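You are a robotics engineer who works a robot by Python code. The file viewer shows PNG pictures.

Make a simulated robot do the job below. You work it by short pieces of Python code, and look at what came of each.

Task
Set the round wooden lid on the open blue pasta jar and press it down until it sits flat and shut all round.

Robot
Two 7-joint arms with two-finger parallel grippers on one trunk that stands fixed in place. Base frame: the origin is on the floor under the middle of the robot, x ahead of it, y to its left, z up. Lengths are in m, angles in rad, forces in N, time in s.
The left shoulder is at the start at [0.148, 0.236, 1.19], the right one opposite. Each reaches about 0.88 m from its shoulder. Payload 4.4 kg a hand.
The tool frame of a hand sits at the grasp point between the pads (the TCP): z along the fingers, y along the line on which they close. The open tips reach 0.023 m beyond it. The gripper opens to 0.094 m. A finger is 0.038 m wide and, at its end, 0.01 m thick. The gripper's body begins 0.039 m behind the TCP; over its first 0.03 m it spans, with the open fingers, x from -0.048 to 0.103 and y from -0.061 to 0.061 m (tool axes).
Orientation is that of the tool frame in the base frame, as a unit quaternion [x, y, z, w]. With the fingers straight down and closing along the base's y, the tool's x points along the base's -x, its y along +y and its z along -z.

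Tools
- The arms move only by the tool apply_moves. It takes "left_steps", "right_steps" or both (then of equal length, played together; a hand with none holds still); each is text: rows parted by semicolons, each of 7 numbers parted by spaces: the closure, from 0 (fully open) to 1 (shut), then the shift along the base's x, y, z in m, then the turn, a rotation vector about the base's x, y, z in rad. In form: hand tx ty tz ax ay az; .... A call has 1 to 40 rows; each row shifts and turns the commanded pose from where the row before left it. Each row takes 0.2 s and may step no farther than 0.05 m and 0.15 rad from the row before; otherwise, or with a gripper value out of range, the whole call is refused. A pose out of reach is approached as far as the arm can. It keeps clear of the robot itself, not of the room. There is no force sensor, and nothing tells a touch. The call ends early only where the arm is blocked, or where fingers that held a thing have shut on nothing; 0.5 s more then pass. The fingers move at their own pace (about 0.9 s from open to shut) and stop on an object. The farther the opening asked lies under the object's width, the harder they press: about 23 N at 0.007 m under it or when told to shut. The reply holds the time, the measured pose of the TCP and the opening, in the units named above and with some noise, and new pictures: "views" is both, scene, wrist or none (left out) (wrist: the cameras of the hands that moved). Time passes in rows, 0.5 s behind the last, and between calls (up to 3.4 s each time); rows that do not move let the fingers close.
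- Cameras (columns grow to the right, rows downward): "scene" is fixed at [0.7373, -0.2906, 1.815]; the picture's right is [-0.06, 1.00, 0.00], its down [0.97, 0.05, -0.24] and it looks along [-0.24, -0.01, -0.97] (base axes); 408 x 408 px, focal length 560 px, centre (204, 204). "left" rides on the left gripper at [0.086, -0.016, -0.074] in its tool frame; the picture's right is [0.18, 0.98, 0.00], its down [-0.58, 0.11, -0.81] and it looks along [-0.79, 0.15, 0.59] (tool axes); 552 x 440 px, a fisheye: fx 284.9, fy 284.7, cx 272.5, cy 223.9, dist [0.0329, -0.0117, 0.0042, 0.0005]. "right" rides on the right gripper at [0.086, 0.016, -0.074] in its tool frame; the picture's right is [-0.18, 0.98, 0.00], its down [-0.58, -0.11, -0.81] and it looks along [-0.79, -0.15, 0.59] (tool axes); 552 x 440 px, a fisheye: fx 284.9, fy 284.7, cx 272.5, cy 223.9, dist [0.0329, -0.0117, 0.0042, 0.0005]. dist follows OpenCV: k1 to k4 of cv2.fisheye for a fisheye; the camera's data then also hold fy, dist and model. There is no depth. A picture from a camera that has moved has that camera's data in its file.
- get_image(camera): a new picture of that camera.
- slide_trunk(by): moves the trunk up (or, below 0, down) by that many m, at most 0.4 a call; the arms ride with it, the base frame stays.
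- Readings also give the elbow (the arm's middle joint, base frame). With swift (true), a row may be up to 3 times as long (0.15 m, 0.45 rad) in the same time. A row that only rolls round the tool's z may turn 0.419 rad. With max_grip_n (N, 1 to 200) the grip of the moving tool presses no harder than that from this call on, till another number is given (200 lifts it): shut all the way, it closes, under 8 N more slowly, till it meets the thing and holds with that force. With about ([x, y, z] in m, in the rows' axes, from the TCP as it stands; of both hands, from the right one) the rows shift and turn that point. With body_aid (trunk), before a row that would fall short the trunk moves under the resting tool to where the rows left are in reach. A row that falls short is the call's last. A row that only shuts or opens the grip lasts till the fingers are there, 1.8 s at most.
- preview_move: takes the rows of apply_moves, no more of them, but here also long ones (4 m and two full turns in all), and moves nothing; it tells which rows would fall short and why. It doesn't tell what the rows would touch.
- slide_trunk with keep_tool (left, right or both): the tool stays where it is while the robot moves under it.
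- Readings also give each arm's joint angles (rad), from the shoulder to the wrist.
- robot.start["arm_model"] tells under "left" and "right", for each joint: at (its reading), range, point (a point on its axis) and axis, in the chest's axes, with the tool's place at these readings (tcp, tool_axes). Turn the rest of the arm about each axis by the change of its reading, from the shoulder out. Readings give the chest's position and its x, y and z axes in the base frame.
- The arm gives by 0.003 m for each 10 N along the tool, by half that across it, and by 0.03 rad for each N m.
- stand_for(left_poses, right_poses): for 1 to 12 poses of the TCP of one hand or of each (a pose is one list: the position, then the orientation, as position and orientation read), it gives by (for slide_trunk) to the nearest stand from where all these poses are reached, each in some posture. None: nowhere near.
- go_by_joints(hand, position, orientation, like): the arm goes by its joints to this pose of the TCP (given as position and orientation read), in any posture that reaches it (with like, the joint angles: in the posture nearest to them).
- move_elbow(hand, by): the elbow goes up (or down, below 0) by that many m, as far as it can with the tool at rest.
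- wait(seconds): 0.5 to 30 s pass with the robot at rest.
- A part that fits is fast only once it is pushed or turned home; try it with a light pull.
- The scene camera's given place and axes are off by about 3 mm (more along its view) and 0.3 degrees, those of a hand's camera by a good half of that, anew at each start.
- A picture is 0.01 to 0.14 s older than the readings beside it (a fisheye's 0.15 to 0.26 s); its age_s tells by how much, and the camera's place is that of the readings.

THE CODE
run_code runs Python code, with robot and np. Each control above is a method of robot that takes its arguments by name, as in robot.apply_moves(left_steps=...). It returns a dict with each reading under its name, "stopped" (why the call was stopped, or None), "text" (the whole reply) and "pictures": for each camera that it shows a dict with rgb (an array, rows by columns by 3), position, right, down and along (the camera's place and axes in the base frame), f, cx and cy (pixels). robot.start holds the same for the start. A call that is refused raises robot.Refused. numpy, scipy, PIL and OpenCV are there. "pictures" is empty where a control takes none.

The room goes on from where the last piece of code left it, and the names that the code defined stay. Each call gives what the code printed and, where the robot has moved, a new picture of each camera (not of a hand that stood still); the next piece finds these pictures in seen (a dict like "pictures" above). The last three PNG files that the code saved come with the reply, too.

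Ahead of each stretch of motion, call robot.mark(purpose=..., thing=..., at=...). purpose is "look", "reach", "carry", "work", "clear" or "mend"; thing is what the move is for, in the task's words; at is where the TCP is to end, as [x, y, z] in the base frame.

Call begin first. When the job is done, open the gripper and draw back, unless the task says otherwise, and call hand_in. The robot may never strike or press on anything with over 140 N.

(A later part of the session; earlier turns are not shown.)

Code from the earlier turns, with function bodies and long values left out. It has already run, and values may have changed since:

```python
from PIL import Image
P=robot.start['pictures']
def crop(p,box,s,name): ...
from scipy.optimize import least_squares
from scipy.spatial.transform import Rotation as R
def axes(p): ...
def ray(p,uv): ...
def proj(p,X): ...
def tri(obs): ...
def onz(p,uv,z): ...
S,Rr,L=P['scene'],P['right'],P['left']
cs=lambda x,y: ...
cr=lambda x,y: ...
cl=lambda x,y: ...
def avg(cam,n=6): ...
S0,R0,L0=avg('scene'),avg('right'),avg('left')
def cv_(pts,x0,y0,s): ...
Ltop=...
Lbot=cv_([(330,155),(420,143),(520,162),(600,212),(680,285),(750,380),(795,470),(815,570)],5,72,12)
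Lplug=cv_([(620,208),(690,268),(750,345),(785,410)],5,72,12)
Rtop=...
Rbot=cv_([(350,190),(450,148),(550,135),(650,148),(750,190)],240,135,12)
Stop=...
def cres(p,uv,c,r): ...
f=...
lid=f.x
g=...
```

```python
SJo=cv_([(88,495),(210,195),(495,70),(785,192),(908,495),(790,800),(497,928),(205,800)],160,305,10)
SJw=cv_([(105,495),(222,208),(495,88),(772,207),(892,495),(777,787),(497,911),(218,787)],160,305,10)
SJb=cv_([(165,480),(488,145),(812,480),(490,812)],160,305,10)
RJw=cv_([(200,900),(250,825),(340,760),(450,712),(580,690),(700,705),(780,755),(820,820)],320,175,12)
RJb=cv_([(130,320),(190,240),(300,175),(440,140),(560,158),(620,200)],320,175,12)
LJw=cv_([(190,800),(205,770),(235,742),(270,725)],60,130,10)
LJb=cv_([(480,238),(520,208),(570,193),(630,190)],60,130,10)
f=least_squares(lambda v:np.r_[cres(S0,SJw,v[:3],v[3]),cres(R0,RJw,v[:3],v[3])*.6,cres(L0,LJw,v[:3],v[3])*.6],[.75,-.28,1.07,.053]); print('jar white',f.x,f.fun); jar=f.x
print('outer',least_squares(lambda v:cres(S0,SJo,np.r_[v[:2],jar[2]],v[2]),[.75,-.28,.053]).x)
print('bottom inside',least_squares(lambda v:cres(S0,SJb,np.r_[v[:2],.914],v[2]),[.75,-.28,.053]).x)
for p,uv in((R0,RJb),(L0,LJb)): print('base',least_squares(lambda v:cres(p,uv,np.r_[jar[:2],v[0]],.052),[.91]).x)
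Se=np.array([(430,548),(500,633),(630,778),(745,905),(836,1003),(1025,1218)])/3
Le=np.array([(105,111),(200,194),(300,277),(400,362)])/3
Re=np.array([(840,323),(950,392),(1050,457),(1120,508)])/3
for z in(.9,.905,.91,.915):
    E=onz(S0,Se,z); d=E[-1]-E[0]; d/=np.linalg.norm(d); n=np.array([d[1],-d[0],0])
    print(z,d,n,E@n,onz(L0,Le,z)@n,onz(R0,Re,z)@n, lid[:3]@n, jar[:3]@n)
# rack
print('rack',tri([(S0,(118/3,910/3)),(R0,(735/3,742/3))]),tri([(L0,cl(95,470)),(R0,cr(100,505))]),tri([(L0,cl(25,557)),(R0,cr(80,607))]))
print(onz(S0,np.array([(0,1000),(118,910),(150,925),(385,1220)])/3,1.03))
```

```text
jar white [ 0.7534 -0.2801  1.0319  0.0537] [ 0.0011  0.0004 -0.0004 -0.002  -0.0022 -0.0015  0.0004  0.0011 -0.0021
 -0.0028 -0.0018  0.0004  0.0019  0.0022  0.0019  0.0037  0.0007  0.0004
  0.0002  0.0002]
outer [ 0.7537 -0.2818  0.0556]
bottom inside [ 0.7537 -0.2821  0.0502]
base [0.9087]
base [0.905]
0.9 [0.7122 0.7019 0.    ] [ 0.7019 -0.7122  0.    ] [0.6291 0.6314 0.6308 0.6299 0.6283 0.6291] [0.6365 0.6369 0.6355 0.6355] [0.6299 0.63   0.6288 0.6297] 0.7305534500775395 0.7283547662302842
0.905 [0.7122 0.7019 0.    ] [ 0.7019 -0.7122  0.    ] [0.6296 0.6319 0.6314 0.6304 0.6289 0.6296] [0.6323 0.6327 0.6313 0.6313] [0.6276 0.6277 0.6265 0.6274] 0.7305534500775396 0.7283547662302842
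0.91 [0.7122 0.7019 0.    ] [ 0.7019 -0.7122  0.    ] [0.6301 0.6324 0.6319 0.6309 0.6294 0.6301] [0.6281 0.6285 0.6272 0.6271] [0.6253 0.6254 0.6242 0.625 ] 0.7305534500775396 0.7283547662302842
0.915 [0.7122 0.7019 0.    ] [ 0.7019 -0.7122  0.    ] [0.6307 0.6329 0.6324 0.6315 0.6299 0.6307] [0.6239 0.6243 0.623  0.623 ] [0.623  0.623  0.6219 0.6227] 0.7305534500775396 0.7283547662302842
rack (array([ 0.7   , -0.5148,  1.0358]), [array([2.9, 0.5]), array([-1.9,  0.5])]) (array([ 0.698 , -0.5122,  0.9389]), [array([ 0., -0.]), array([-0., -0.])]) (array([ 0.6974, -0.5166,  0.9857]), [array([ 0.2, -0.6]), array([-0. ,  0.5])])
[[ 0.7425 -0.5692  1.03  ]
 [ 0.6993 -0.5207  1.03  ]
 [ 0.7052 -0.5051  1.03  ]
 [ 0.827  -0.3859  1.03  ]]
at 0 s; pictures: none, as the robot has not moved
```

```python
st=robot.start
def toolpts(p,hand,uv,y):
    Rm=R.from_quat(st[hand+'_orientation']).as_matrix(); t=np.array(st[hand+'_position'])
    o=(p['position']-t)@Rm; d=ray(p,np.array(uv)/3)@Rm
    return o+d*((y-o[1])/d[:,1])[:,None]
print(toolpts(L0,'left',[(1147,467),(1057,615),(1090,800),(1255,765),(1195,805)],.047))
print(toolpts(L0,'left',[(487,367),(507,545),(452,738),(352,668)],-.047))
print(toolpts(R0,'right',[(478,463),(570,615),(537,798)],-.047))
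print(toolpts(R0,'right',[(1147,358),(1127,530),(1183,735),(1283,662)],.047))
print('outer',toolpts(L0,'left',[(1185,470),(1205,490),(1243,575)],.057))
def fk(hand,q,chest=None):
    m=st['arm_model'][hand]; Rm=np.eye(3); t=np.zeros(3); pts=[]
    for a,p,q0,qi in zip(m['axis'],m['point'],m['at'],q):
        a=np.array(a)/np.linalg.norm(a);p=np.array(p)
        pts.append(Rm@p+t)
        Ri=R.from_rotvec(a*(qi-q0)).as_matrix(); t=Rm@(p-Ri@p)+t; Rm=Rm@Ri
    c=chest or st
    C=np.array(c['chest axes']).T; cp=np.array(c['chest position'])
    return C@(Rm@np.array(m['tcp'])+t)+cp, C@Rm@np.array(m['tool_axes']).T, np.array(pts)@C.T+cp
for h in('left','right'): print(fk(h,st[h+'_joint angles']))
def handR(out,tilt):
    # out: horizontal unit vector from lid centre to the hand; camera on the outside
    out=np.array(out,float); up=np.array([0,0,1.])
    z=-out*np.sin(tilt)-up*np.cos(tilt); x=out*np.cos(tilt)-up*np.sin(tilt)
    return np.c_[x,np.cross(z,x),z]
def uvec(a): return np.array([-np.sin(np.radians(a)),np.cos(np.radians(a)),0])
def gp(c,out,tilt,rad=.047,corner=np.array([-.015,0,.021])):
    Rm=handR(out,tilt); return np.array(c)+out*rad-Rm@corner,Rm
for a in(0,10,20,30):
  for tl in(15,25,30):
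    ps=[]
    for c in([.6163,-.4183,.928],[.7535,-.28,1.08],[.7535,-.28,1.04]):
        p,Rm=gp(c,uvec(a),np.radians(tl)); ps.append([float(v) for v in np.r_[p,R.from_matrix(Rm).as_quat()]])
    print(a,tl,[robot.stand_for(left_poses=[q]).get('by') for q in ps],robot.stand_for(left_poses=ps)['text'])
```

```text
[[ 0.0179  0.047   0.0221]
 [-0.0183  0.047   0.0224]
 [-0.0198  0.047  -0.0142]
 [ 0.0187  0.047  -0.0301]
 [ 0.0058  0.047  -0.0285]]
[[ 0.0232 -0.047   0.0149]
 [-0.0103 -0.047   0.0157]
 [-0.0107 -0.047  -0.0189]
 [ 0.0248 -0.047  -0.0333]]
[[ 0.0209 -0.047   0.0175]
 [-0.0146 -0.047   0.0174]
 [-0.0161 -0.047  -0.0176]]
[[ 0.0223  0.047   0.0162]
 [-0.011   0.047   0.0176]
 [-0.0134  0.047  -0.0189]
 [ 0.023   0.047  -0.0335]]
outer [[0.0155 0.057  0.0271]
 [0.0177 0.057  0.0198]
 [0.0181 0.057  0.0017]]
(array([ 0.4565, -0.0589,  1.2105]), array([[-1.    , -0.0015, -0.0002],
       [-0.0015,  1.    , -0.0001],
       [ 0.0002, -0.    , -1.    ]]), array([[ 0.1212,  0.1712,  1.1668],
       [ 0.1484,  0.2361,  1.1897],
       [ 0.2567,  0.2552,  1.2129],
       [ 0.5121,  0.2703,  1.2777],
       [ 0.5145,  0.1614,  1.3148],
       [ 0.4565, -0.0589,  1.3725],
       [ 0.4565, -0.0589,  1.3175]]))
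(array([ 0.324 , -0.3854,  1.2537]), array([[-1.    , -0.0015, -0.0027],
       [-0.0016,  1.    , -0.0006],
       [ 0.0027, -0.0005, -1.    ]]), array([[ 0.1213, -0.1704,  1.1668],
       [ 0.1125, -0.2437,  1.1716],
       [ 0.1076, -0.3546,  1.1886],
       [ 0.1189, -0.611 ,  1.2505],
       [ 0.1941, -0.5535,  1.3159],
       [ 0.3245, -0.3854,  1.4157],
       [ 0.3244, -0.3854,  1.3607]]))
0 15 [None, -0.1, -0.1] by: None
0 25 [None, -0.1, -0.1] by: None
0 30 [None, -0.1, -0.1] by: None
10 15 [None, -0.1, -0.1] by: None
10 25 [None, -0.1, -0.1] by: None
10 30 [0.0, -0.1, -0.1] by: None
20 15 [None, -0.1, -0.1] by: None
20 25 [None, -0.1, -0.1] by: None
20 30 [0.0, -0.1, -0.1] by: 0.0
30 15 [None, -0.1, -0.1] by: None
30 25 [None, -0.1, -0.1] by: None
30 30 [0.0, -0.1, -0.1] by: 0.0
at 0 s; pictures: scene
```

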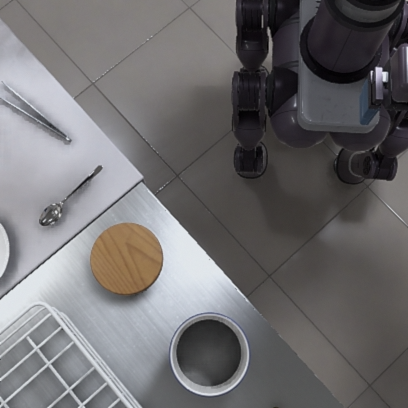

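```python
from scipy.spatial.transform import Slerp
from scipy.interpolate import CubicSpline, PchipInterpolator
n=np.array([.7019,-.7122,0]); n/=np.linalg.norm(n); d=np.array([-n[1],n[0],0]); up=np.array([0,0,1.])
C=np.array([.6163,-.4183,0]); J=np.array([.7535,-.2801,0])
RR=R.from_matrix(handR(-n,0)); RL=lambda t:R.from_matrix(handR(-n,np.radians(t)))
cmd={h:(np.array(st[h+'_position']),R.from_quat(st[h+'_orientation']),0.) for h in('left','right')}
def rows(h,poses):
    p,r,_=cmd[h]; out=[]
    for q,s,g in poses:
        out.append(' '.join('%.5f'%v for v in np.r_[g,q-p,(s*r.inv()).as_rotvec()])); p,r=q,s
    return '; '.join(out)
Lp=[(C-.16*n+1.03*up,RL(55),.5),(C-.10*n+.94*up,RL(90),.5),(C-.075*n+.938*up,RL(90),.5),(C-.075*n+1.09*up,RL(90),.5),(J-.075*n+1.09*up,RL(90),.5),(J-.075*n+1.05*up,RL(90),.5),(J-.13*n+1.06*up,RL(90),.5),(J-.13*n+1.06*up,RL(90),.5)]
Rp=[(C+.03*n+1.08*up,RR,0),(C+.054*n+.97*up,RR,0),(C+.054*n+.942*up,RR,0),(C+.054*n+1.094*up,RR,0),(J+.054*n+1.094*up,RR,0),(J+.054*n+1.054*up,RR,0),(J+1.1*up,RR,1),(J+1.06*up,RR,1)]
print(robot.preview_move(left_steps=rows('left',Lp),right_steps=rows('right',Rp)))
```

```text
{'stopped': None, 'text': "left hand would fall short: row 2, 3, 4, 5, 6, 7, 8 (row 2: the arm would meet the robot's body; short by 0.073 m and 0.419 rad; another posture of the arm reaches the last pose; with body_aid the robot looks for a place from which the rows are in reach)\nright hand would fall short: row 5, 6, 7, 8 (row 5: joint 1, 2 at its end (1 is at the shoulder); short by 0.097 m and 0.0 rad; another posture of the arm reaches the last pose; with body_aid the robot looks for a place from which the rows are in reach)", 'left hand would fall short': "row 2, 3, 4, 5, 6, 7, 8 (row 2: the arm would meet the robot's body; short by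 0.073 m and 0.419 rad; another posture of the arm reaches the last pose; with body_aid the robot looks for a place from which the rows are in reach)", 'right hand would fall short': 'row 5, 6, 7, 8 (row 5: joint 1, 2 at its end (1 is at the shoulder); short by 0.097 m and 0.0 rad; another posture of the arm reaches the last pose; with body_aid the robot looks for a place from which the rows are in reach)', 'pictures': {}}
at 0 s; pictures: scene
```

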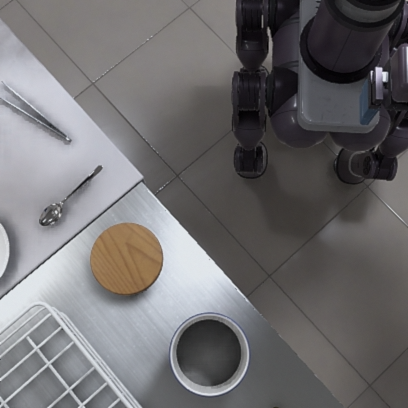

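```python
rng=np.random.default_rng(0)
def ik(h,p,r,q0,w=.002):
    lo,hi=np.array(st['arm_model'][h]['range']).T
    def res(q):
        t,M,_=fk(h,q); return np.r_[t-p,.3*(R.from_matrix(M)*r.inv()).as_rotvec(),w*(q-q0)]
    f=least_squares(res,np.clip(q0,lo+1e-3,hi-1e-3),bounds=(lo,hi),max_nfev=40)
    return f.x,np.linalg.norm(f.fun[:6])
def sols(h,p,r,N=14):
    lo,hi=np.array(st['arm_model'][h]['range']).T; o=[]
    for i in range(N):
        q,e=ik(h,p,r,rng.uniform(lo,hi))
        if e<1e-3:o.append((np.round(q,2),np.round(fk(h,q)[2][3],2)))
    for a in sorted(o,key=lambda a:a[0][2]):print('   ',*a)
for i in(2,4):
    print('left',i);sols('left',*Lp[i][:2]); print('right',i);sols('right',*Rp[i][:2])
```

```text
left 2
    [ 1.75 -0.09 -1.76  1.24  2.75  1.01 -1.02] [0.47 0.06 1.09]
    [ 1.54 -0.07 -1.54  1.24 -0.53 -0.91  1.89] [0.46 0.08 1.03]
    [ 1.31 -0.11 -1.28  1.24 -0.67 -0.77  1.61] [0.42 0.1  0.97]
    [ 1.1  -0.19 -1.05  1.23 -0.76 -0.61  1.33] [0.37 0.09 0.92]
    [ 0.81 -0.4  -0.72  1.22  2.4   0.37 -2.36] [0.28 0.05 0.88]
right 2
    [ 1.97  1.4  -2.17  1.55  1.96 -0.99  1.13] [ 0.37 -0.53  1.29]
    [ 1.14  1.4  -0.96  1.55 -1.6   1.42 -1.93] [ 0.33 -0.57  1.16]
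    [ 0.79  1.   -0.14  1.53 -2.1   1.9  -2.07] [ 0.33 -0.52  1.01]
    [ 0.78  0.93 -0.06  1.53  0.96 -1.96  1.03] [ 0.33 -0.51  0.99]
    [ 0.78  0.88 -0.01  1.53  0.89 -2.01  1.  ] [ 0.33 -0.5   0.98]
    [ 0.78  0.88 -0.01  1.53  0.89 -2.01  1.  ] [ 0.33 -0.5   0.98]
    [ 1.64 -0.02  1.68  1.56  1.86  1.67  2.74] [ 0.5  -0.15  1.08]
    [2.05 0.17 2.28 1.55 1.41 1.18 2.71] [ 0.52 -0.17  1.23]
    [2.2  0.36 2.57 1.54 1.11 0.92 2.81] [ 0.51 -0.21  1.3 ]
left 4
    [ 1.75  0.4  -1.44  1.51  2.86  0.7  -1.29] [0.52 0.22 1.15]
    [ 1.63  0.38 -1.28  1.51 -0.24 -0.66  1.63] [0.52 0.23 1.11]
    [ 1.46  0.3  -1.05  1.5  -0.16 -0.62  1.27] [0.5  0.22 1.04]
    [ 1.41  0.27 -0.99  1.5  -0.14 -0.61  1.17] [0.49 0.22 1.03]
    [ 1.34  0.21 -0.88  1.5  -0.09 -0.6   1.  ] [0.48 0.21 1.  ]
    [ 0.99 -0.4  -0.15  1.48  0.23 -0.67 -0.35] [0.33 0.05 0.91]
right 4
    [ 2.29  0.89 -2.45  1.06 -0.62  1.2  -2.17] [ 0.46 -0.36  1.36]
    [ 2.14  1.   -2.08  1.07  2.21 -1.32  1.1 ] [ 0.46 -0.4   1.32]
    [ 2.03  1.03 -1.83  1.07  2.03 -1.42  1.16] [ 0.46 -0.42  1.3 ]
    [ 1.95  1.04 -1.68  1.07 -1.22  1.48 -1.95] [ 0.46 -0.42  1.28]
    [ 1.94  1.05 -1.65  1.07  1.91 -1.49  1.19] [ 0.46 -0.43  1.27]
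    [ 1.85  1.04 -1.47  1.07  1.79 -1.56  1.21] [ 0.46 -0.43  1.25]
    [ 1.45  0.8  -0.46  1.06 -2.11  2.01 -2.  ] [ 0.48 -0.4   1.12]
    [ 1.45  0.8  -0.46  1.06  1.04 -2.01  1.14] [ 0.48 -0.4   1.12]
    [ 1.45  0.8  -0.46  1.06  1.04 -2.01  1.14] [ 0.48 -0.4   1.12]
    [ 1.71  0.06  1.17  1.07 -1.03 -2.01  0.19] [ 0.51 -0.16  1.12]
at 0 s; pictures: none, as the robot has not moved
```

```python
pl=lambda P_:[[float(v) for v in np.r_[p,r.as_quat()]] for p,r,g in P_]
FL=R.from_rotvec([0,0,np.pi])
Lpu=[(p,RL(90)*FL,g) for p,r,g in Lp]
print(robot.stand_for(left_poses=pl(Lp))['text'],robot.stand_for(left_poses=pl(Lpu))['text'],robot.stand_for(right_poses=pl(Rp))['text'])
def jpath(h,q0,q1,N,g0,g1):
    o=[]
    for s in np.linspace(0,1,N+1)[1:]:
        t,M,pts=fk(h,q0+(q1-q0)*s); o.append((t,R.from_matrix(M),g0+(g1-g0)*s))
    return o
qL0=np.array(st['left_joint angles']);qR0=np.array(st['right_joint angles'])
qR1,e=ik('right',*Rp[0][:2],np.array([1.3,1.35,-1.1,1.55,-1.6,1.42,-1.93]));print(qR1,e)
jp=jpath('right',qR0,qR1,10,0,0)
for p,r,g in jp:print(p,r.as_matrix()[:,2])
print(robot.preview_move(right_steps=rows('right',jp+Rp[1:]))['text'])
qL1,e=ik('left',*Lpu[0][:2],np.array([1.6,0,-1.54,1.3,-.53,-.9,-1.25]));print(qL1,e)
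jl=jpath('left',qL0,qL1,10,0,.5)
for p,r,g in jl:print(p,r.as_matrix()[:,2])
print(robot.preview_move(left_steps=rows('left',jl+Lpu[1:]))['text'])
print(robot.preview_move(left_steps=rows('left',Lpu))['text'])
```

```text
by: None by: 0.0 by: -0.1
[ 1.4056  1.5356 -1.012   1.6566 -1.4373  1.6    -1.8713] 4.6707578835284825e-06
[ 0.3552 -0.3967  1.2415] [ 0.0022  0.0778 -0.997 ]
[ 0.3881 -0.4065  1.2264] [ 0.0057  0.1432 -0.9897]
[ 0.4224 -0.414   1.2085] [ 0.0067  0.1932 -0.9811]
[ 0.4573 -0.4188  1.1886] [ 0.0049  0.2261 -0.9741]
[ 0.4919 -0.4211  1.1674] [ 0.0008  0.2401 -0.9707]
[ 0.5255 -0.4216  1.1458] [-0.0044  0.2342 -0.9722]
[ 0.5573 -0.4218  1.1249] [-0.0089  0.2074 -0.9782]
[ 0.5868 -0.4234  1.106 ] [-0.0108  0.1592 -0.9872]
[ 0.6136 -0.4287  1.0905] [-0.0082  0.0897 -0.9959]
[ 0.6374 -0.4397  1.08  ] [ 0. -0. -1.]
right hand would fall short: row 14, 15, 16, 17 (row 14: joint 1, 2 at its end (1 is at the shoulder); short by 0.097 m and 0.0 rad; another posture of the arm reaches the last pose; with body_aid the robot looks for a place from which the rows are in reach)
[ 1.6474  0.124  -1.4962  1.7361 -0.3338 -1.1851 -1.4293] 1.3671918193878967e-05
[ 0.428  -0.111   1.1841] [-0.2215 -0.2075 -0.9528]
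[ 0.4015 -0.16    1.1708] [-0.4105 -0.402  -0.8185]
[ 0.3832 -0.2051  1.1673] [-0.5285 -0.5801 -0.6198]
[ 0.3773 -0.2456  1.1684] [-0.5505 -0.7371 -0.3919]
[ 0.3848 -0.2801  1.168 ] [-0.4698 -0.8654 -0.1741]
[ 0.4041 -0.307   1.1607] [-0.2973 -0.9548 -0.0015]
[ 0.4311 -0.3244  1.1429] [-0.0587 -0.9931  0.1018]
[ 0.4605 -0.3303  1.1136] [ 0.2111 -0.969   0.128 ]
[ 0.4865 -0.3236  1.0746] [ 0.4755 -0.8755  0.0862]
[ 0.504  -0.3043  1.03  ] [ 0.7019 -0.7122  0.    ]
left hand would fall short: row 8, 9, 10, 11, 12, 13, 14, 15, 16, 17 (row 8: the arm would meet the robot's body; short by 0.006 m and 0.035 rad; another posture of the arm reaches the last pose; with body_aid the robot looks for a place from which the rows are in reach)
every row is in reach
at 0 s; pictures: scene
```

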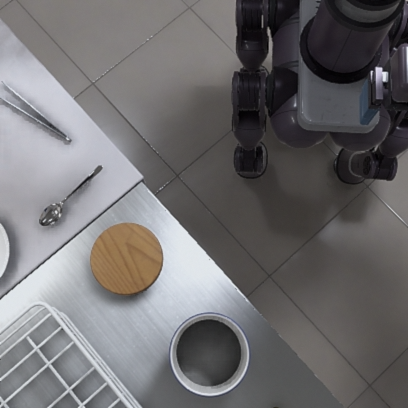

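```python
for q in pl(Rp): print(np.round(q[:3],3),robot.stand_for(right_poses=[q])['text'])
print(robot.stand_for(left_poses=pl(Lpu),right_poses=pl(Rp))['text'])
q=qR1
for p,r,g in Rp:
    q,e=ik('right',p,r,q); print(q,round(e,5),fk('right',q)[2][3])
q=qL1
for p,r,g in Lpu:
    q,e=ik('left',p,r,q); print(q,round(e,5),fk('left',q)[2][3])
print(robot.preview_move(left_steps=rows('left',Lpu[:4]),right_steps=rows('right',Rp[:4]))['text'])
for via in([.45,-.33,1.15],[.5,-.3,1.12],[.55,-.35,1.15],[.45,-.45,1.1],[.5,-.5,1.15],[.4,-.36,1.08],[.6,-.42,1.25]):
    print(via,robot.preview_move(right_steps=rows('right',[(np.array(via),RR,0)]+Rp))['text'][:130])
```

```text
[ 0.637 -0.44   1.08 ] by: 0.0
[ 0.654 -0.457  0.97 ] by: 0.0
[ 0.654 -0.457  0.942] by: -0.1
[ 0.654 -0.457  1.094] by: -0.1
[ 0.791 -0.319  1.094] by: -0.1
[ 0.791 -0.319  1.054] by: -0.1
[ 0.754 -0.28   1.1  ] by: -0.1
[ 0.754 -0.28   1.06 ] by: -0.1
by: None
[ 1.4056  1.5356 -1.012   1.6566 -1.4373  1.6    -1.8713] 0.0 [ 0.3162 -0.5706  1.2276]
[ 1.2663  1.4513 -1.0792  1.5683 -1.5287  1.4113 -1.9288] 0.0 [ 0.3295 -0.5672  1.1855]
[ 1.2331  1.4278 -1.0952  1.5549 -1.5515  1.365  -1.9293] 0.0 [ 0.3322 -0.5658  1.1739]
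[ 1.4353  1.509  -1.0077  1.5571 -1.4451  1.6414 -1.9381] 1e-05 [ 0.3258 -0.5655  1.2276]
[ 1.6855  1.0058 -1.1145  1.0688 -1.5804  1.7084 -1.9142] 2e-05 [ 0.4675 -0.4341  1.2088]
[ 1.6287  0.9989 -1.124   1.0878 -1.5948  1.648  -1.9068] 0.0 [ 0.4663 -0.4374  1.19  ]
[ 1.6673  1.0592 -1.0955  1.3005 -1.5463  1.7179 -1.7343] 1e-05 [ 0.456  -0.4513  1.2105]
[ 1.6109  1.0521 -1.1099  1.3191 -1.5705  1.6563 -1.7287] 0.0 [ 0.4549 -0.4545  1.1924]
[ 1.6474  0.124  -1.4962  1.7362 -0.3337 -1.1852 -1.4294] 0.0 [0.4964 0.137  1.0838]
[ 1.56   -0.0204 -1.5823  1.3586 -0.504  -0.9965 -1.2531] 1e-05 [0.467  0.0987 1.0405]
[ 1.5723 -0.0691 -1.5728  1.2379 -0.5133 -0.9294 -1.2192] 0.0 [0.4596 0.0813 1.0423]
[ 1.8104  0.0443 -1.4206  1.4538 -0.1892 -0.9971 -1.4157] 1e-05 [0.4917 0.0916 1.1381]
[ 1.7229  0.4002 -1.4047  1.5085 -0.2677 -0.6903 -1.3477] 1e-05 [0.5216 0.2255 1.1417]
[ 1.6491  0.3693 -1.4091  1.4719 -0.3707 -0.6783 -1.3133] 0.0 [0.5167 0.2231 1.1105]
[ 1.6365  0.4916 -1.4216  1.7083 -0.3356 -0.79   -1.352 ] 1e-05 [0.5173 0.2684 1.1189]
[ 1.6366  0.4916 -1.4216  1.7083 -0.3356 -0.79   -1.3521] 0.0 [0.5173 0.2684 1.1189]
every row is in reach
[0.45, -0.33, 1.15] right hand would fall short: row 6, 7, 8, 9 (row 6: joint 1, 2 at its end (1 is at the shoulder); short by 0.097 m and 0.0 rad; an
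[0.5, -0.3, 1.12] right hand would fall short: row 6, 7, 8, 9 (row 6: joint 1, 2 at its end (1 is at the shoulder); short by 0.097 m and 0.0 rad; an
[0.55, -0.35, 1.15] right hand would fall short: row 6, 7, 8, 9 (row 6: joint 1, 2 at its end (1 is at the shoulder); short by 0.098 m and 0.0 rad; an
[0.45, -0.45, 1.1] right hand would fall short: row 6, 7, 8, 9 (row 6: joint 1, 2 at its end (1 is at the shoulder); short by 0.097 m and 0.0 rad; an
[0.5, -0.5, 1.15] right hand would fall short: row 6, 7, 8, 9 (row 6: joint 1, 2 at its end (1 is at the shoulder); short by 0.097 m and 0.0 rad; an
[0.4, -0.36, 1.08] right hand would fall short: row 6, 7, 8, 9 (row 6: joint 1, 2 at its end (1 is at the shoulder); short by 0.095 m and 0.0 rad; an
[0.6, -0.42, 1.25] right hand would fall short: row 6, 7, 8, 9 (row 6: joint 1, 2 at its end (1 is at the shoulder); short by 0.097 m and 0.0 rad; an
at 0 s; pictures: scene
```

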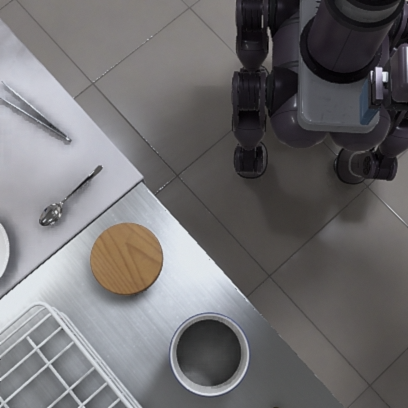

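```python
pR=C+.04*n+1.08*up
qR1,e=ik('right',pR,RR,np.array([1.55,1.45,-1.25,1.6,-1.4,1.5,-1.9]));print(qR1,e)
for p,r,g in jpath('right',qR0,qR1,6,0,0):print(p)
robot.mark(purpose='reach',thing='round wooden lid',at=[float(v) for v in pR])
o=robot.go_by_joints(hand='right',position=pR.tolist(),orientation=RR.as_quat().tolist(),like=qR1.tolist())
print(o['text'])
```

```text
[ 1.568   1.5534 -1.2332  1.6231 -1.3874  1.5341 -1.909 ] 1.4120763219780488e-06
[ 0.3803 -0.401   1.2298]
[ 0.4408 -0.4103  1.1984]
[ 0.5013 -0.4127  1.1624]
[ 0.5575 -0.413   1.1263]
[ 0.6058 -0.4207  1.0962]
[ 0.6444 -0.4468  1.08  ]
time: 6.0
left_position: [0.4554, -0.06, 1.2104]
left_orientation: [0.0, 1.0, -0.001, 0.0]
left_width: 0.0938
left_joint angles: [1.988, 0.6, -0.974, 1.925, -1.248, 1.822, -1.311]
left_elbow: [0.5118, 0.2702, 1.2781]
right_position: [0.6446, -0.4465, 1.0802]
right_orientation: [0.386, 0.922, 0.0, 0.0]
right_width: 0.0939
right_joint angles: [1.518, 1.541, -1.168, 1.616, -1.403, 1.557, -1.906]
right_elbow: [0.32, -0.5704, 1.2436]
trunk travel left (down, up): [-0.18, 0.208]
chest position: [0.1018, 0.0004, 1.1726]
chest axes: [[0.9622, 0.0, -0.2724], [0.0, 1.0, 0.0], [0.2724, 0.0, 0.9622]]
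at 6 s; pictures: scene, right
```

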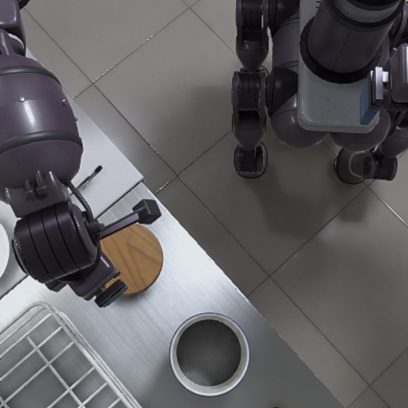

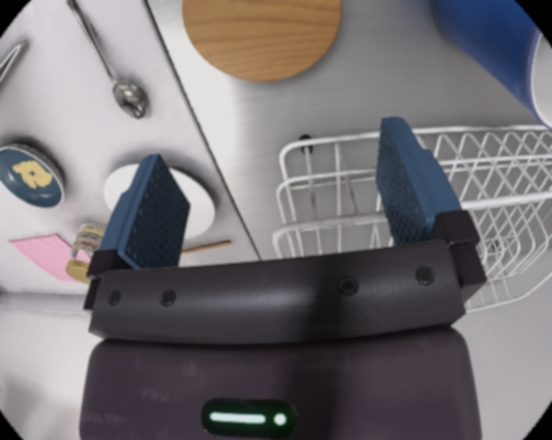

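```python
cmd['right']=(pR,RR,0.); o1=o
S1,R1,L1=avg('scene'),avg('right'),avg('left')
crop(S1,(0,160,200,360),5,'a.png')
crop(R1,(150,0,552,280),3,'b.png')
crop(L1,(0,0,276,440),3,'c.png')
print(robot.preview_move(left_steps=rows('left',Lpu),right_steps=rows('right',Rp))['text'])
```

```text
every row is in reach
at 6 s; pictures: scene, a.png, b.png, c.png
```

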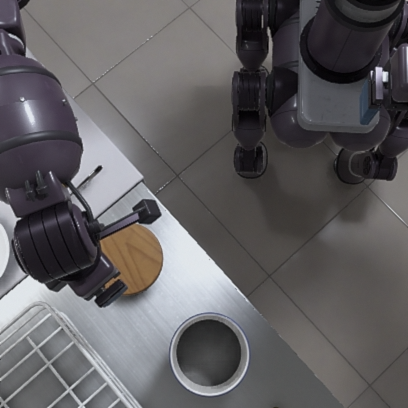

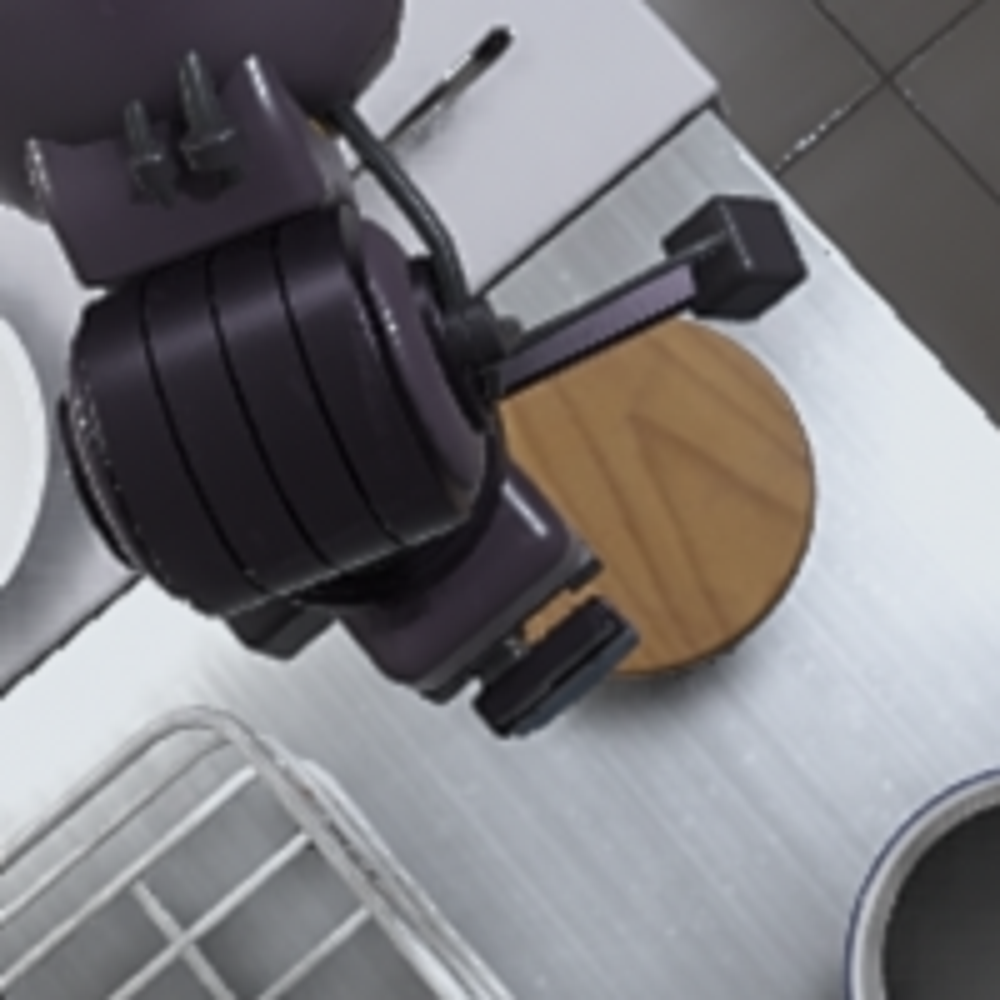

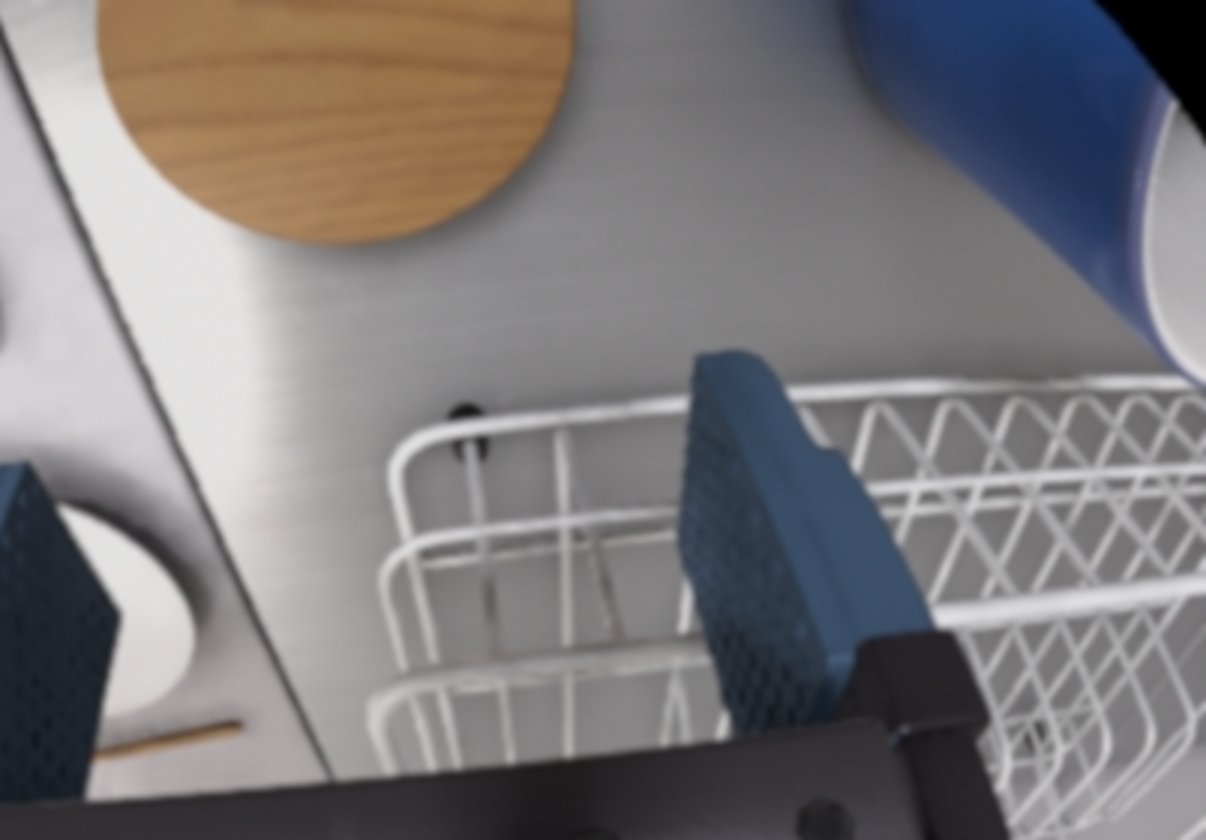

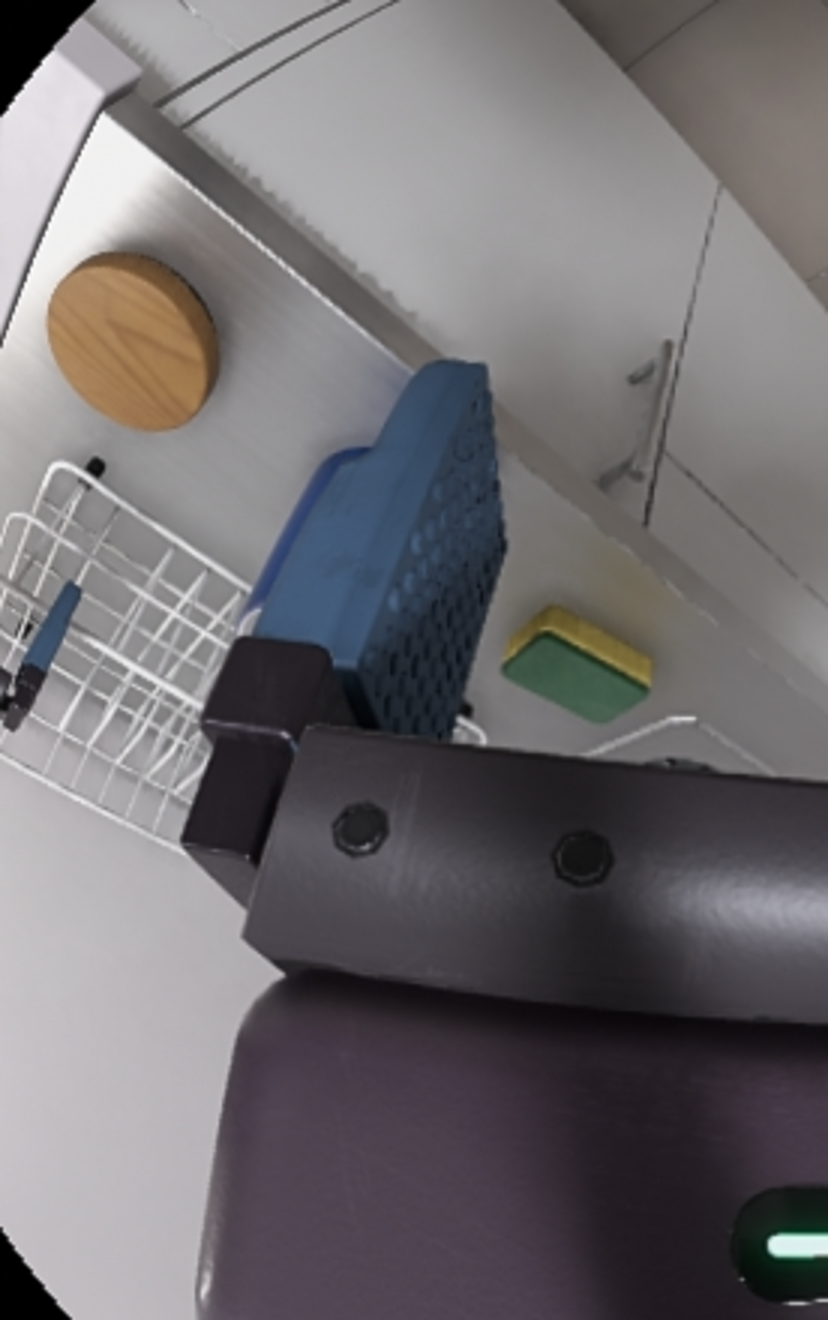

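```python
R1top=cv_([(98,30),(107,95),(140,160),(200,208),(270,237),(340,245),(410,234),(480,200),(535,145),(565,85),(575,20)],150,0,3)
g=least_squares(lambda v:cres(R1,R1top,np.r_[v[:2],.936],v[2]),[.6,-.42,.057]); print(g.x,g.fun.std())
f=least_squares(lambda v:np.r_[cres(S0,Stop,v[:3],v[3])*.5,cres(L0,Ltop,v[:3],v[3]),cres(R0,Rtop,v[:3],v[3])*.5,cres(R1,R1top,v[:3],v[3])*2],[.6,-.42,.94,.057]); print('lid',f.x,f.fun.std())
R1J=cv_([(1172,103),(1152,160),(1143,230),(1148,300),(1170,350),(1200,380)],150,0,3)
print(onz(R1,R1J,1.032),cres(R1,R1J,jar[:3],.0533))
print('rack top rail',[(z,np.round((onz(R1,cv_([(430,680),(600,660),(1000,608)],150,0,3),z)-C)@n,3)) for z in(1.02,1.03,1.04)])
def smooth(s): return s*s*(3-2*s)
def path(h,wps,N,ease=True):
    # wps: (fraction, position, rotation, closure); flowing path from the commanded pose
    p,r,g=cmd[h]; T=[0]+[w[0] for w in wps]
    Pp=PchipInterpolator(T,np.array([p]+[w[1] for w in wps])@np.c_[n,d,up]); Rs=Slerp(T,R.concatenate([r]+[w[2] for w in wps])); G=[g]+[w[3] for w in wps]
    s=np.linspace(0,1,N+1)[1:]
    if ease: s=np.clip(.35*s+.65*smooth(s),0,1)
    return [(np.c_[n,d,up]@Pp(x),Rs(x),float(np.interp(x,T,G))) for x in s]
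def chk(h,ps):
    a=np.array([[float(v) for v in r.split()] for r in rows(h,ps).split(';')]); return np.linalg.norm(a[:,1:4],axis=1).max(),np.linalg.norm(a[:,4:],axis=1).max()
RLu=RL(90)*FL; print(RLu.as_matrix(),(RLu*cmd['left'][1].inv()).as_rotvec(),(RLu*cmd['left'][1].inv()).magnitude())
lp=path('left',[(.85,C-.145*n+.985*up,RLu,.5),(1,C-.10*n+.945*up,RLu,.5)],29)
rp=path('right',[(.5,C+.055*n+1.05*up,RR,0),(1,C+.055*n+.975*up,RR,0)],29)
print(chk('left',lp))
for (p,r,g),(p2,_,_) in zip(lp,rp): print((p-C)@np.c_[n,d,up],r.as_matrix()[:,2]@np.c_[n,d,up],(p+r.apply([.086,-.016,-.074])-C)@np.c_[n,d,up])
print(robot.preview_move(left_steps=rows('left',lp+Lpu[2:6]),right_steps=rows('right',rp+Rp[2:6]))['text'])
```

```text
[ 0.6126 -0.4167  0.0574] 0.00038934452153891
lid [ 0.6134 -0.4168  0.9382  0.0564] 0.0012560715418909365
[[ 0.7091 -0.3063  1.032 ]
 [ 0.7161 -0.3152  1.032 ]
 [ 0.7282 -0.3231  1.032 ]
 [ 0.7445 -0.3282  1.032 ]
 [ 0.7617 -0.3277  1.032 ]
 [ 0.7773 -0.3229  1.032 ]] [-0.002  -0.0023 -0.0036 -0.0045 -0.0051 -0.0042]
rack top rail [(1.02, array([0.14 , 0.139, 0.136])), (1.03, array([0.126, 0.125, 0.122])), (1.04, array([0.112, 0.112, 0.109]))]
[[ 0.     -0.7122  0.7019]
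 [ 0.     -0.7019 -0.7122]
 [ 1.      0.      0.    ]] [-1.7539  0.736   1.7539] 2.5872676554510363
(np.float64(0.01856726958925302), np.float64(0.13903354810979976))
[-0.365   0.1327  1.2067] [ 0.0143 -0.0308 -0.9994] [-0.4128  0.0611  1.2823]
[-0.3606  0.1272  1.2018] [ 0.0322 -0.0683 -0.9971] [-0.407   0.0568  1.2793]
[-0.3553  0.1207  1.1958] [ 0.0559 -0.1128 -0.992 ] [-0.3999  0.0518  1.2757]
[-0.349   0.1134  1.1888] [ 0.0858 -0.1627 -0.9829] [-0.3918  0.0465  1.2715]
[-0.3419  0.1053  1.181 ] [ 0.1224 -0.2162 -0.9687] [-0.3828  0.0411  1.2666]
[-0.334   0.0968  1.1723] [ 0.1659 -0.2713 -0.9481] [-0.3731  0.0357  1.261 ]
[-0.3252  0.0878  1.163 ] [ 0.2163 -0.3257 -0.9204] [-0.3628  0.0305  1.2548]
[-0.3158  0.0787  1.1529] [ 0.2732 -0.3772 -0.8849] [-0.3522  0.0258  1.2479]
[-0.3058  0.0695  1.1424] [ 0.336  -0.4233 -0.8414] [-0.3413  0.0217  1.2402]
[-0.2951  0.0605  1.1313] [ 0.4034 -0.4618 -0.7899] [-0.3303  0.0181  1.2318]
[-0.284   0.0518  1.1199] [ 0.4741 -0.4905 -0.7312] [-0.3195  0.0153  1.2226]
[-0.2725  0.0435  1.1082] [ 0.5465 -0.5078 -0.666 ] [-0.3088  0.0132  1.2125]
[-0.2606  0.0357  1.0962] [ 0.6184 -0.5123 -0.5959] [-0.2985  0.0117  1.2016]
[-0.2484  0.0286  1.0841] [ 0.6882 -0.5035 -0.5224] [-0.2885  0.0109  1.19  ]
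[-0.2361  0.0222  1.072 ] [ 0.7538 -0.4813 -0.4474] [-0.279   0.0106  1.1776]
[-0.2237  0.0165  1.0599] [ 0.8135 -0.4462 -0.373 ] [-0.2699  0.0107  1.1646]
[-0.2113  0.0118  1.0479] [ 0.866  -0.3994 -0.3009] [-0.2613  0.0111  1.1511]
[-0.1991  0.0078  1.0362] [ 0.9101 -0.3426 -0.2331] [-0.2531  0.0117  1.1372]
[-0.1871  0.0047  1.0247] [ 0.9453 -0.278  -0.1709] [-0.2453  0.0125  1.1231]
[-0.1754  0.0025  1.0136] [ 0.9713 -0.2078 -0.1155] [-0.2379  0.0134  1.109 ]
[-0.1642  0.001   1.003 ] [ 0.9886 -0.1346 -0.0676] [-0.2309  0.0144  1.0952]
[-0.1535  0.0002  0.9929] [ 0.9978 -0.0606 -0.0276] [-0.2243  0.0153  1.0818]
[-0.1434 -0.      0.9835] [1. 0. 0.] [-0.2174  0.016   1.0695]
[-0.1339 -0.      0.9748] [1. 0. 0.] [-0.2079  0.016   1.0608]
[-0.125  -0.      0.9669] [1. 0. 0.] [-0.199   0.016   1.0529]
[-0.117  -0.      0.9598] [1. 0. 0.] [-0.191   0.016   1.0458]
[-0.1101 -0.      0.9538] [1. 0. 0.] [-0.1841  0.016   1.0398]
[-0.1044  0.      0.9488] [1. 0. 0.] [-0.1784  0.016   1.0348]
[-0.1    0.     0.945] [1. 0. 0.] [-0.174  0.016  1.031]
left hand would fall short: row 18, 19, 20, 21, 22, 23, 24, 25, 26, 27, 28, 29, 30, 31, 32, 33 (row 18: the arm would meet the robot's body; short by 0.003 m and 0.017 rad; another posture of the arm reaches the last pose; with body_aid the robot looks for a place from which the rows are in reach)
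at 6 s; pictures: scene
```

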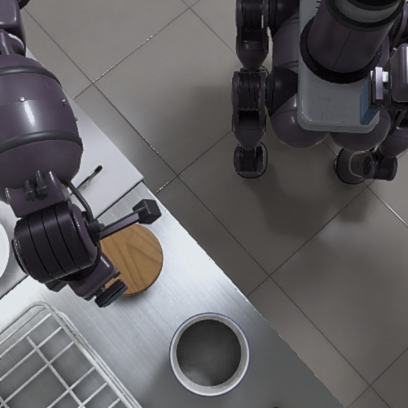

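```python
import itertools,time
B=np.c_[n,d,up]
t0=time.time()
for a,b,z in itertools.product((.19,.16,.14),(0,.04,.08),(1.0,1.03,1.06)):
    lp=path('left',[(.75,C-a*n+b*d+z*up,RLu,.5),(1,C-.10*n+.945*up,RLu,.5)],32)
    print(a,b,z,robot.preview_move(left_steps=rows('left',lp+Lpu[2:6]))['text'][:50])
print(time.time()-t0,chk('left',lp))
```

```text
0.19 0 1.0 left hand would fall short: row 18, 19, 20, 21, 22
0.19 0 1.03 left hand would fall short: row 19, 20, 21, 22, 23
0.19 0 1.06 left hand would fall short: row 19, 20, 21, 22, 23
0.19 0.04 1.0 left hand would fall short: row 19, 20, 21, 22, 23
0.19 0.04 1.03 left hand would fall short: row 19, 20, 21, 22, 23
0.19 0.04 1.06 left hand would fall short: row 19, 20, 21, 22, 23
0.19 0.08 1.0 left hand would fall short: row 20, 21, 22, 23, 24
0.19 0.08 1.03 left hand would fall short: row 20, 21, 22, 23, 24
0.19 0.08 1.06 left hand would fall short: row 20, 21, 22, 23, 24
0.16 0 1.0 left hand would fall short: row 18, 19, 20, 21, 22
0.16 0 1.03 left hand would fall short: row 19, 20, 21, 22, 23
0.16 0 1.06 left hand would fall short: row 19, 20, 21, 22, 23
0.16 0.04 1.0 left hand would fall short: row 19, 20, 21, 22, 23
0.16 0.04 1.03 left hand would fall short: row 20, 21, 22, 23, 24
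0.16 0.04 1.06 left hand would fall short: row 20, 21, 22, 23, 24
0.16 0.08 1.0 left hand would fall short: row 20, 21, 22, 23, 24
0.16 0.08 1.03 left hand would fall short: row 20, 21, 22, 23, 24
0.16 0.08 1.06 left hand would fall short: row 20, 21, 22, 23, 24
0.14 0 1.0 left hand would fall short: row 19, 20, 21, 22, 23
0.14 0 1.03 left hand would fall short: row 19, 20, 21, 22, 23
0.14 0 1.06 left hand would fall short: row 19, 20, 21, 22, 23
0.14 0.04 1.0 left hand would fall short: row 19, 20, 21, 22, 23
0.14 0.04 1.03 left hand would fall short: row 20, 21, 22, 23, 24
0.14 0.04 1.06 left hand would fall short: row 20, 21, 22, 23, 24
0.14 0.08 1.0 left hand would fall short: row 20, 21, 22, 23, 24
0.14 0.08 1.03 left hand would fall short: row 20, 21, 22, 23, 24
0.14 0.08 1.06 left hand would fall short: row 20, 21, 22, 23, 24
5.4365763664245605 (np.float64(0.018315911115748512), np.float64(0.14270814692931866))
at 6 s; pictures: scene
```

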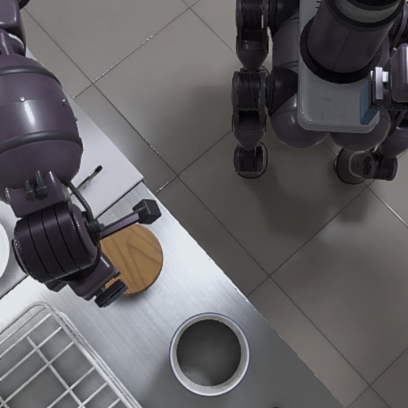

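```python
pL=C-.135*n+1.01*up
qL1,e=ik('left',pL,RLu,np.array([1.6,0.05,-1.5,1.55,-.4,-1.05,-1.35]));print(qL1,e)
for p,r,g in jpath('left',np.array(o1['left_joint angles']),qL1,10,0,0):print((p-C)@B,(p+r.apply([.086,-.016,-.074])-C)@B)
robot.mark(purpose='reach',thing='round wooden lid',at=[float(v) for v in pL])
o=robot.go_by_joints(hand='left',position=pL.tolist(),orientation=RLu.as_quat().tolist(),like=qL1.tolist())
print(o['text']); o2=o
cmd['left']=(pL,RLu,0.)
```

```text
[ 1.6214  0.0807 -1.5014  1.6175 -0.3729 -1.1116 -1.4031] 2.765193803032854e-06
[-0.3476  0.0829  1.1822] [-0.396   0.0364  1.275 ]
[-0.3276  0.0311  1.1673] [-0.3735  0.0122  1.2706]
[-0.3045 -0.0125  1.1615] [-0.348  -0.0054  1.2673]
[-0.2762 -0.0445  1.1596] [-0.3196 -0.0157  1.2616]
[-0.2433 -0.0633  1.1559] [-0.2899 -0.019   1.2507]
[-0.2082 -0.0689  1.1456] [-0.2611 -0.0164  1.2326]
[-0.1752 -0.0625  1.1254] [-0.2362 -0.0096  1.2066]
[-0.1492 -0.0467  1.0946] [-0.218  -0.0005  1.1737]
[-0.1347 -0.0247  1.0548] [-0.2086  0.0087  1.1358]
[-0.135 -0.     1.01 ] [-0.209  0.016  1.096]
time: 11.3
left_position: [0.5216, -0.3216, 1.0098]
left_orientation: [0.651, -0.272, 0.653, 0.274]
left_width: 0.0938
left_joint angles: [1.599, 0.08, -1.482, 1.618, -0.386, -1.101, -1.426]
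left_elbow: [0.485, 0.1275, 1.0628]
right_position: [0.6445, -0.4468, 1.0803]
right_orientation: [0.386, 0.922, 0.001, -0.001]
right_width: 0.0939
right_joint angles: [1.52, 1.543, -1.164, 1.618, -1.401, 1.559, -1.906]
right_elbow: [0.318, -0.5641, 1.2406]
trunk travel left (down, up): [-0.18, 0.208]
chest position: [0.1024, 0.0003, 1.1719]
chest axes: [[0.9616, 0.0, -0.2745], [0.0, 1.0, 0.0001], [0.2745, -0.0001, 0.9616]]
at 11 s; pictures: scene, left
```

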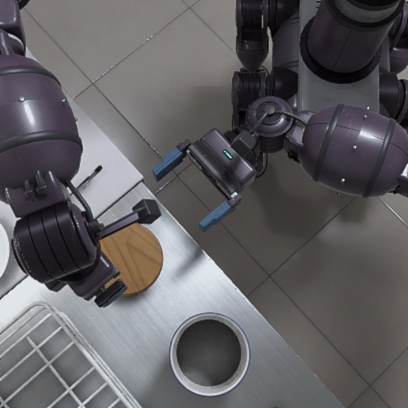

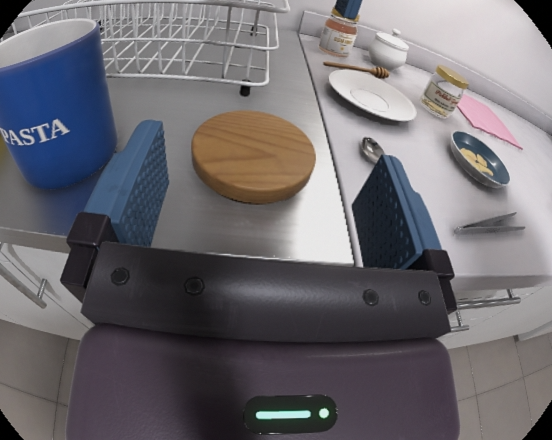

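```python
S2,R2,L2=avg('scene'),avg('right'),avg('left')
crop(L2,(180,100,330,220),8,'a.png')
crop(L2,(0,5,135,200),6,'b.png')
crop(S2,(130,110,280,250),7,'c.png')
print(robot.preview_move(left_steps=rows('left',Lpu[1:]),right_steps=rows('right',Rp[1:]))['text'])
```

```text
every row is in reach
at 11 s; pictures: scene, a.png, b.png, c.png
```

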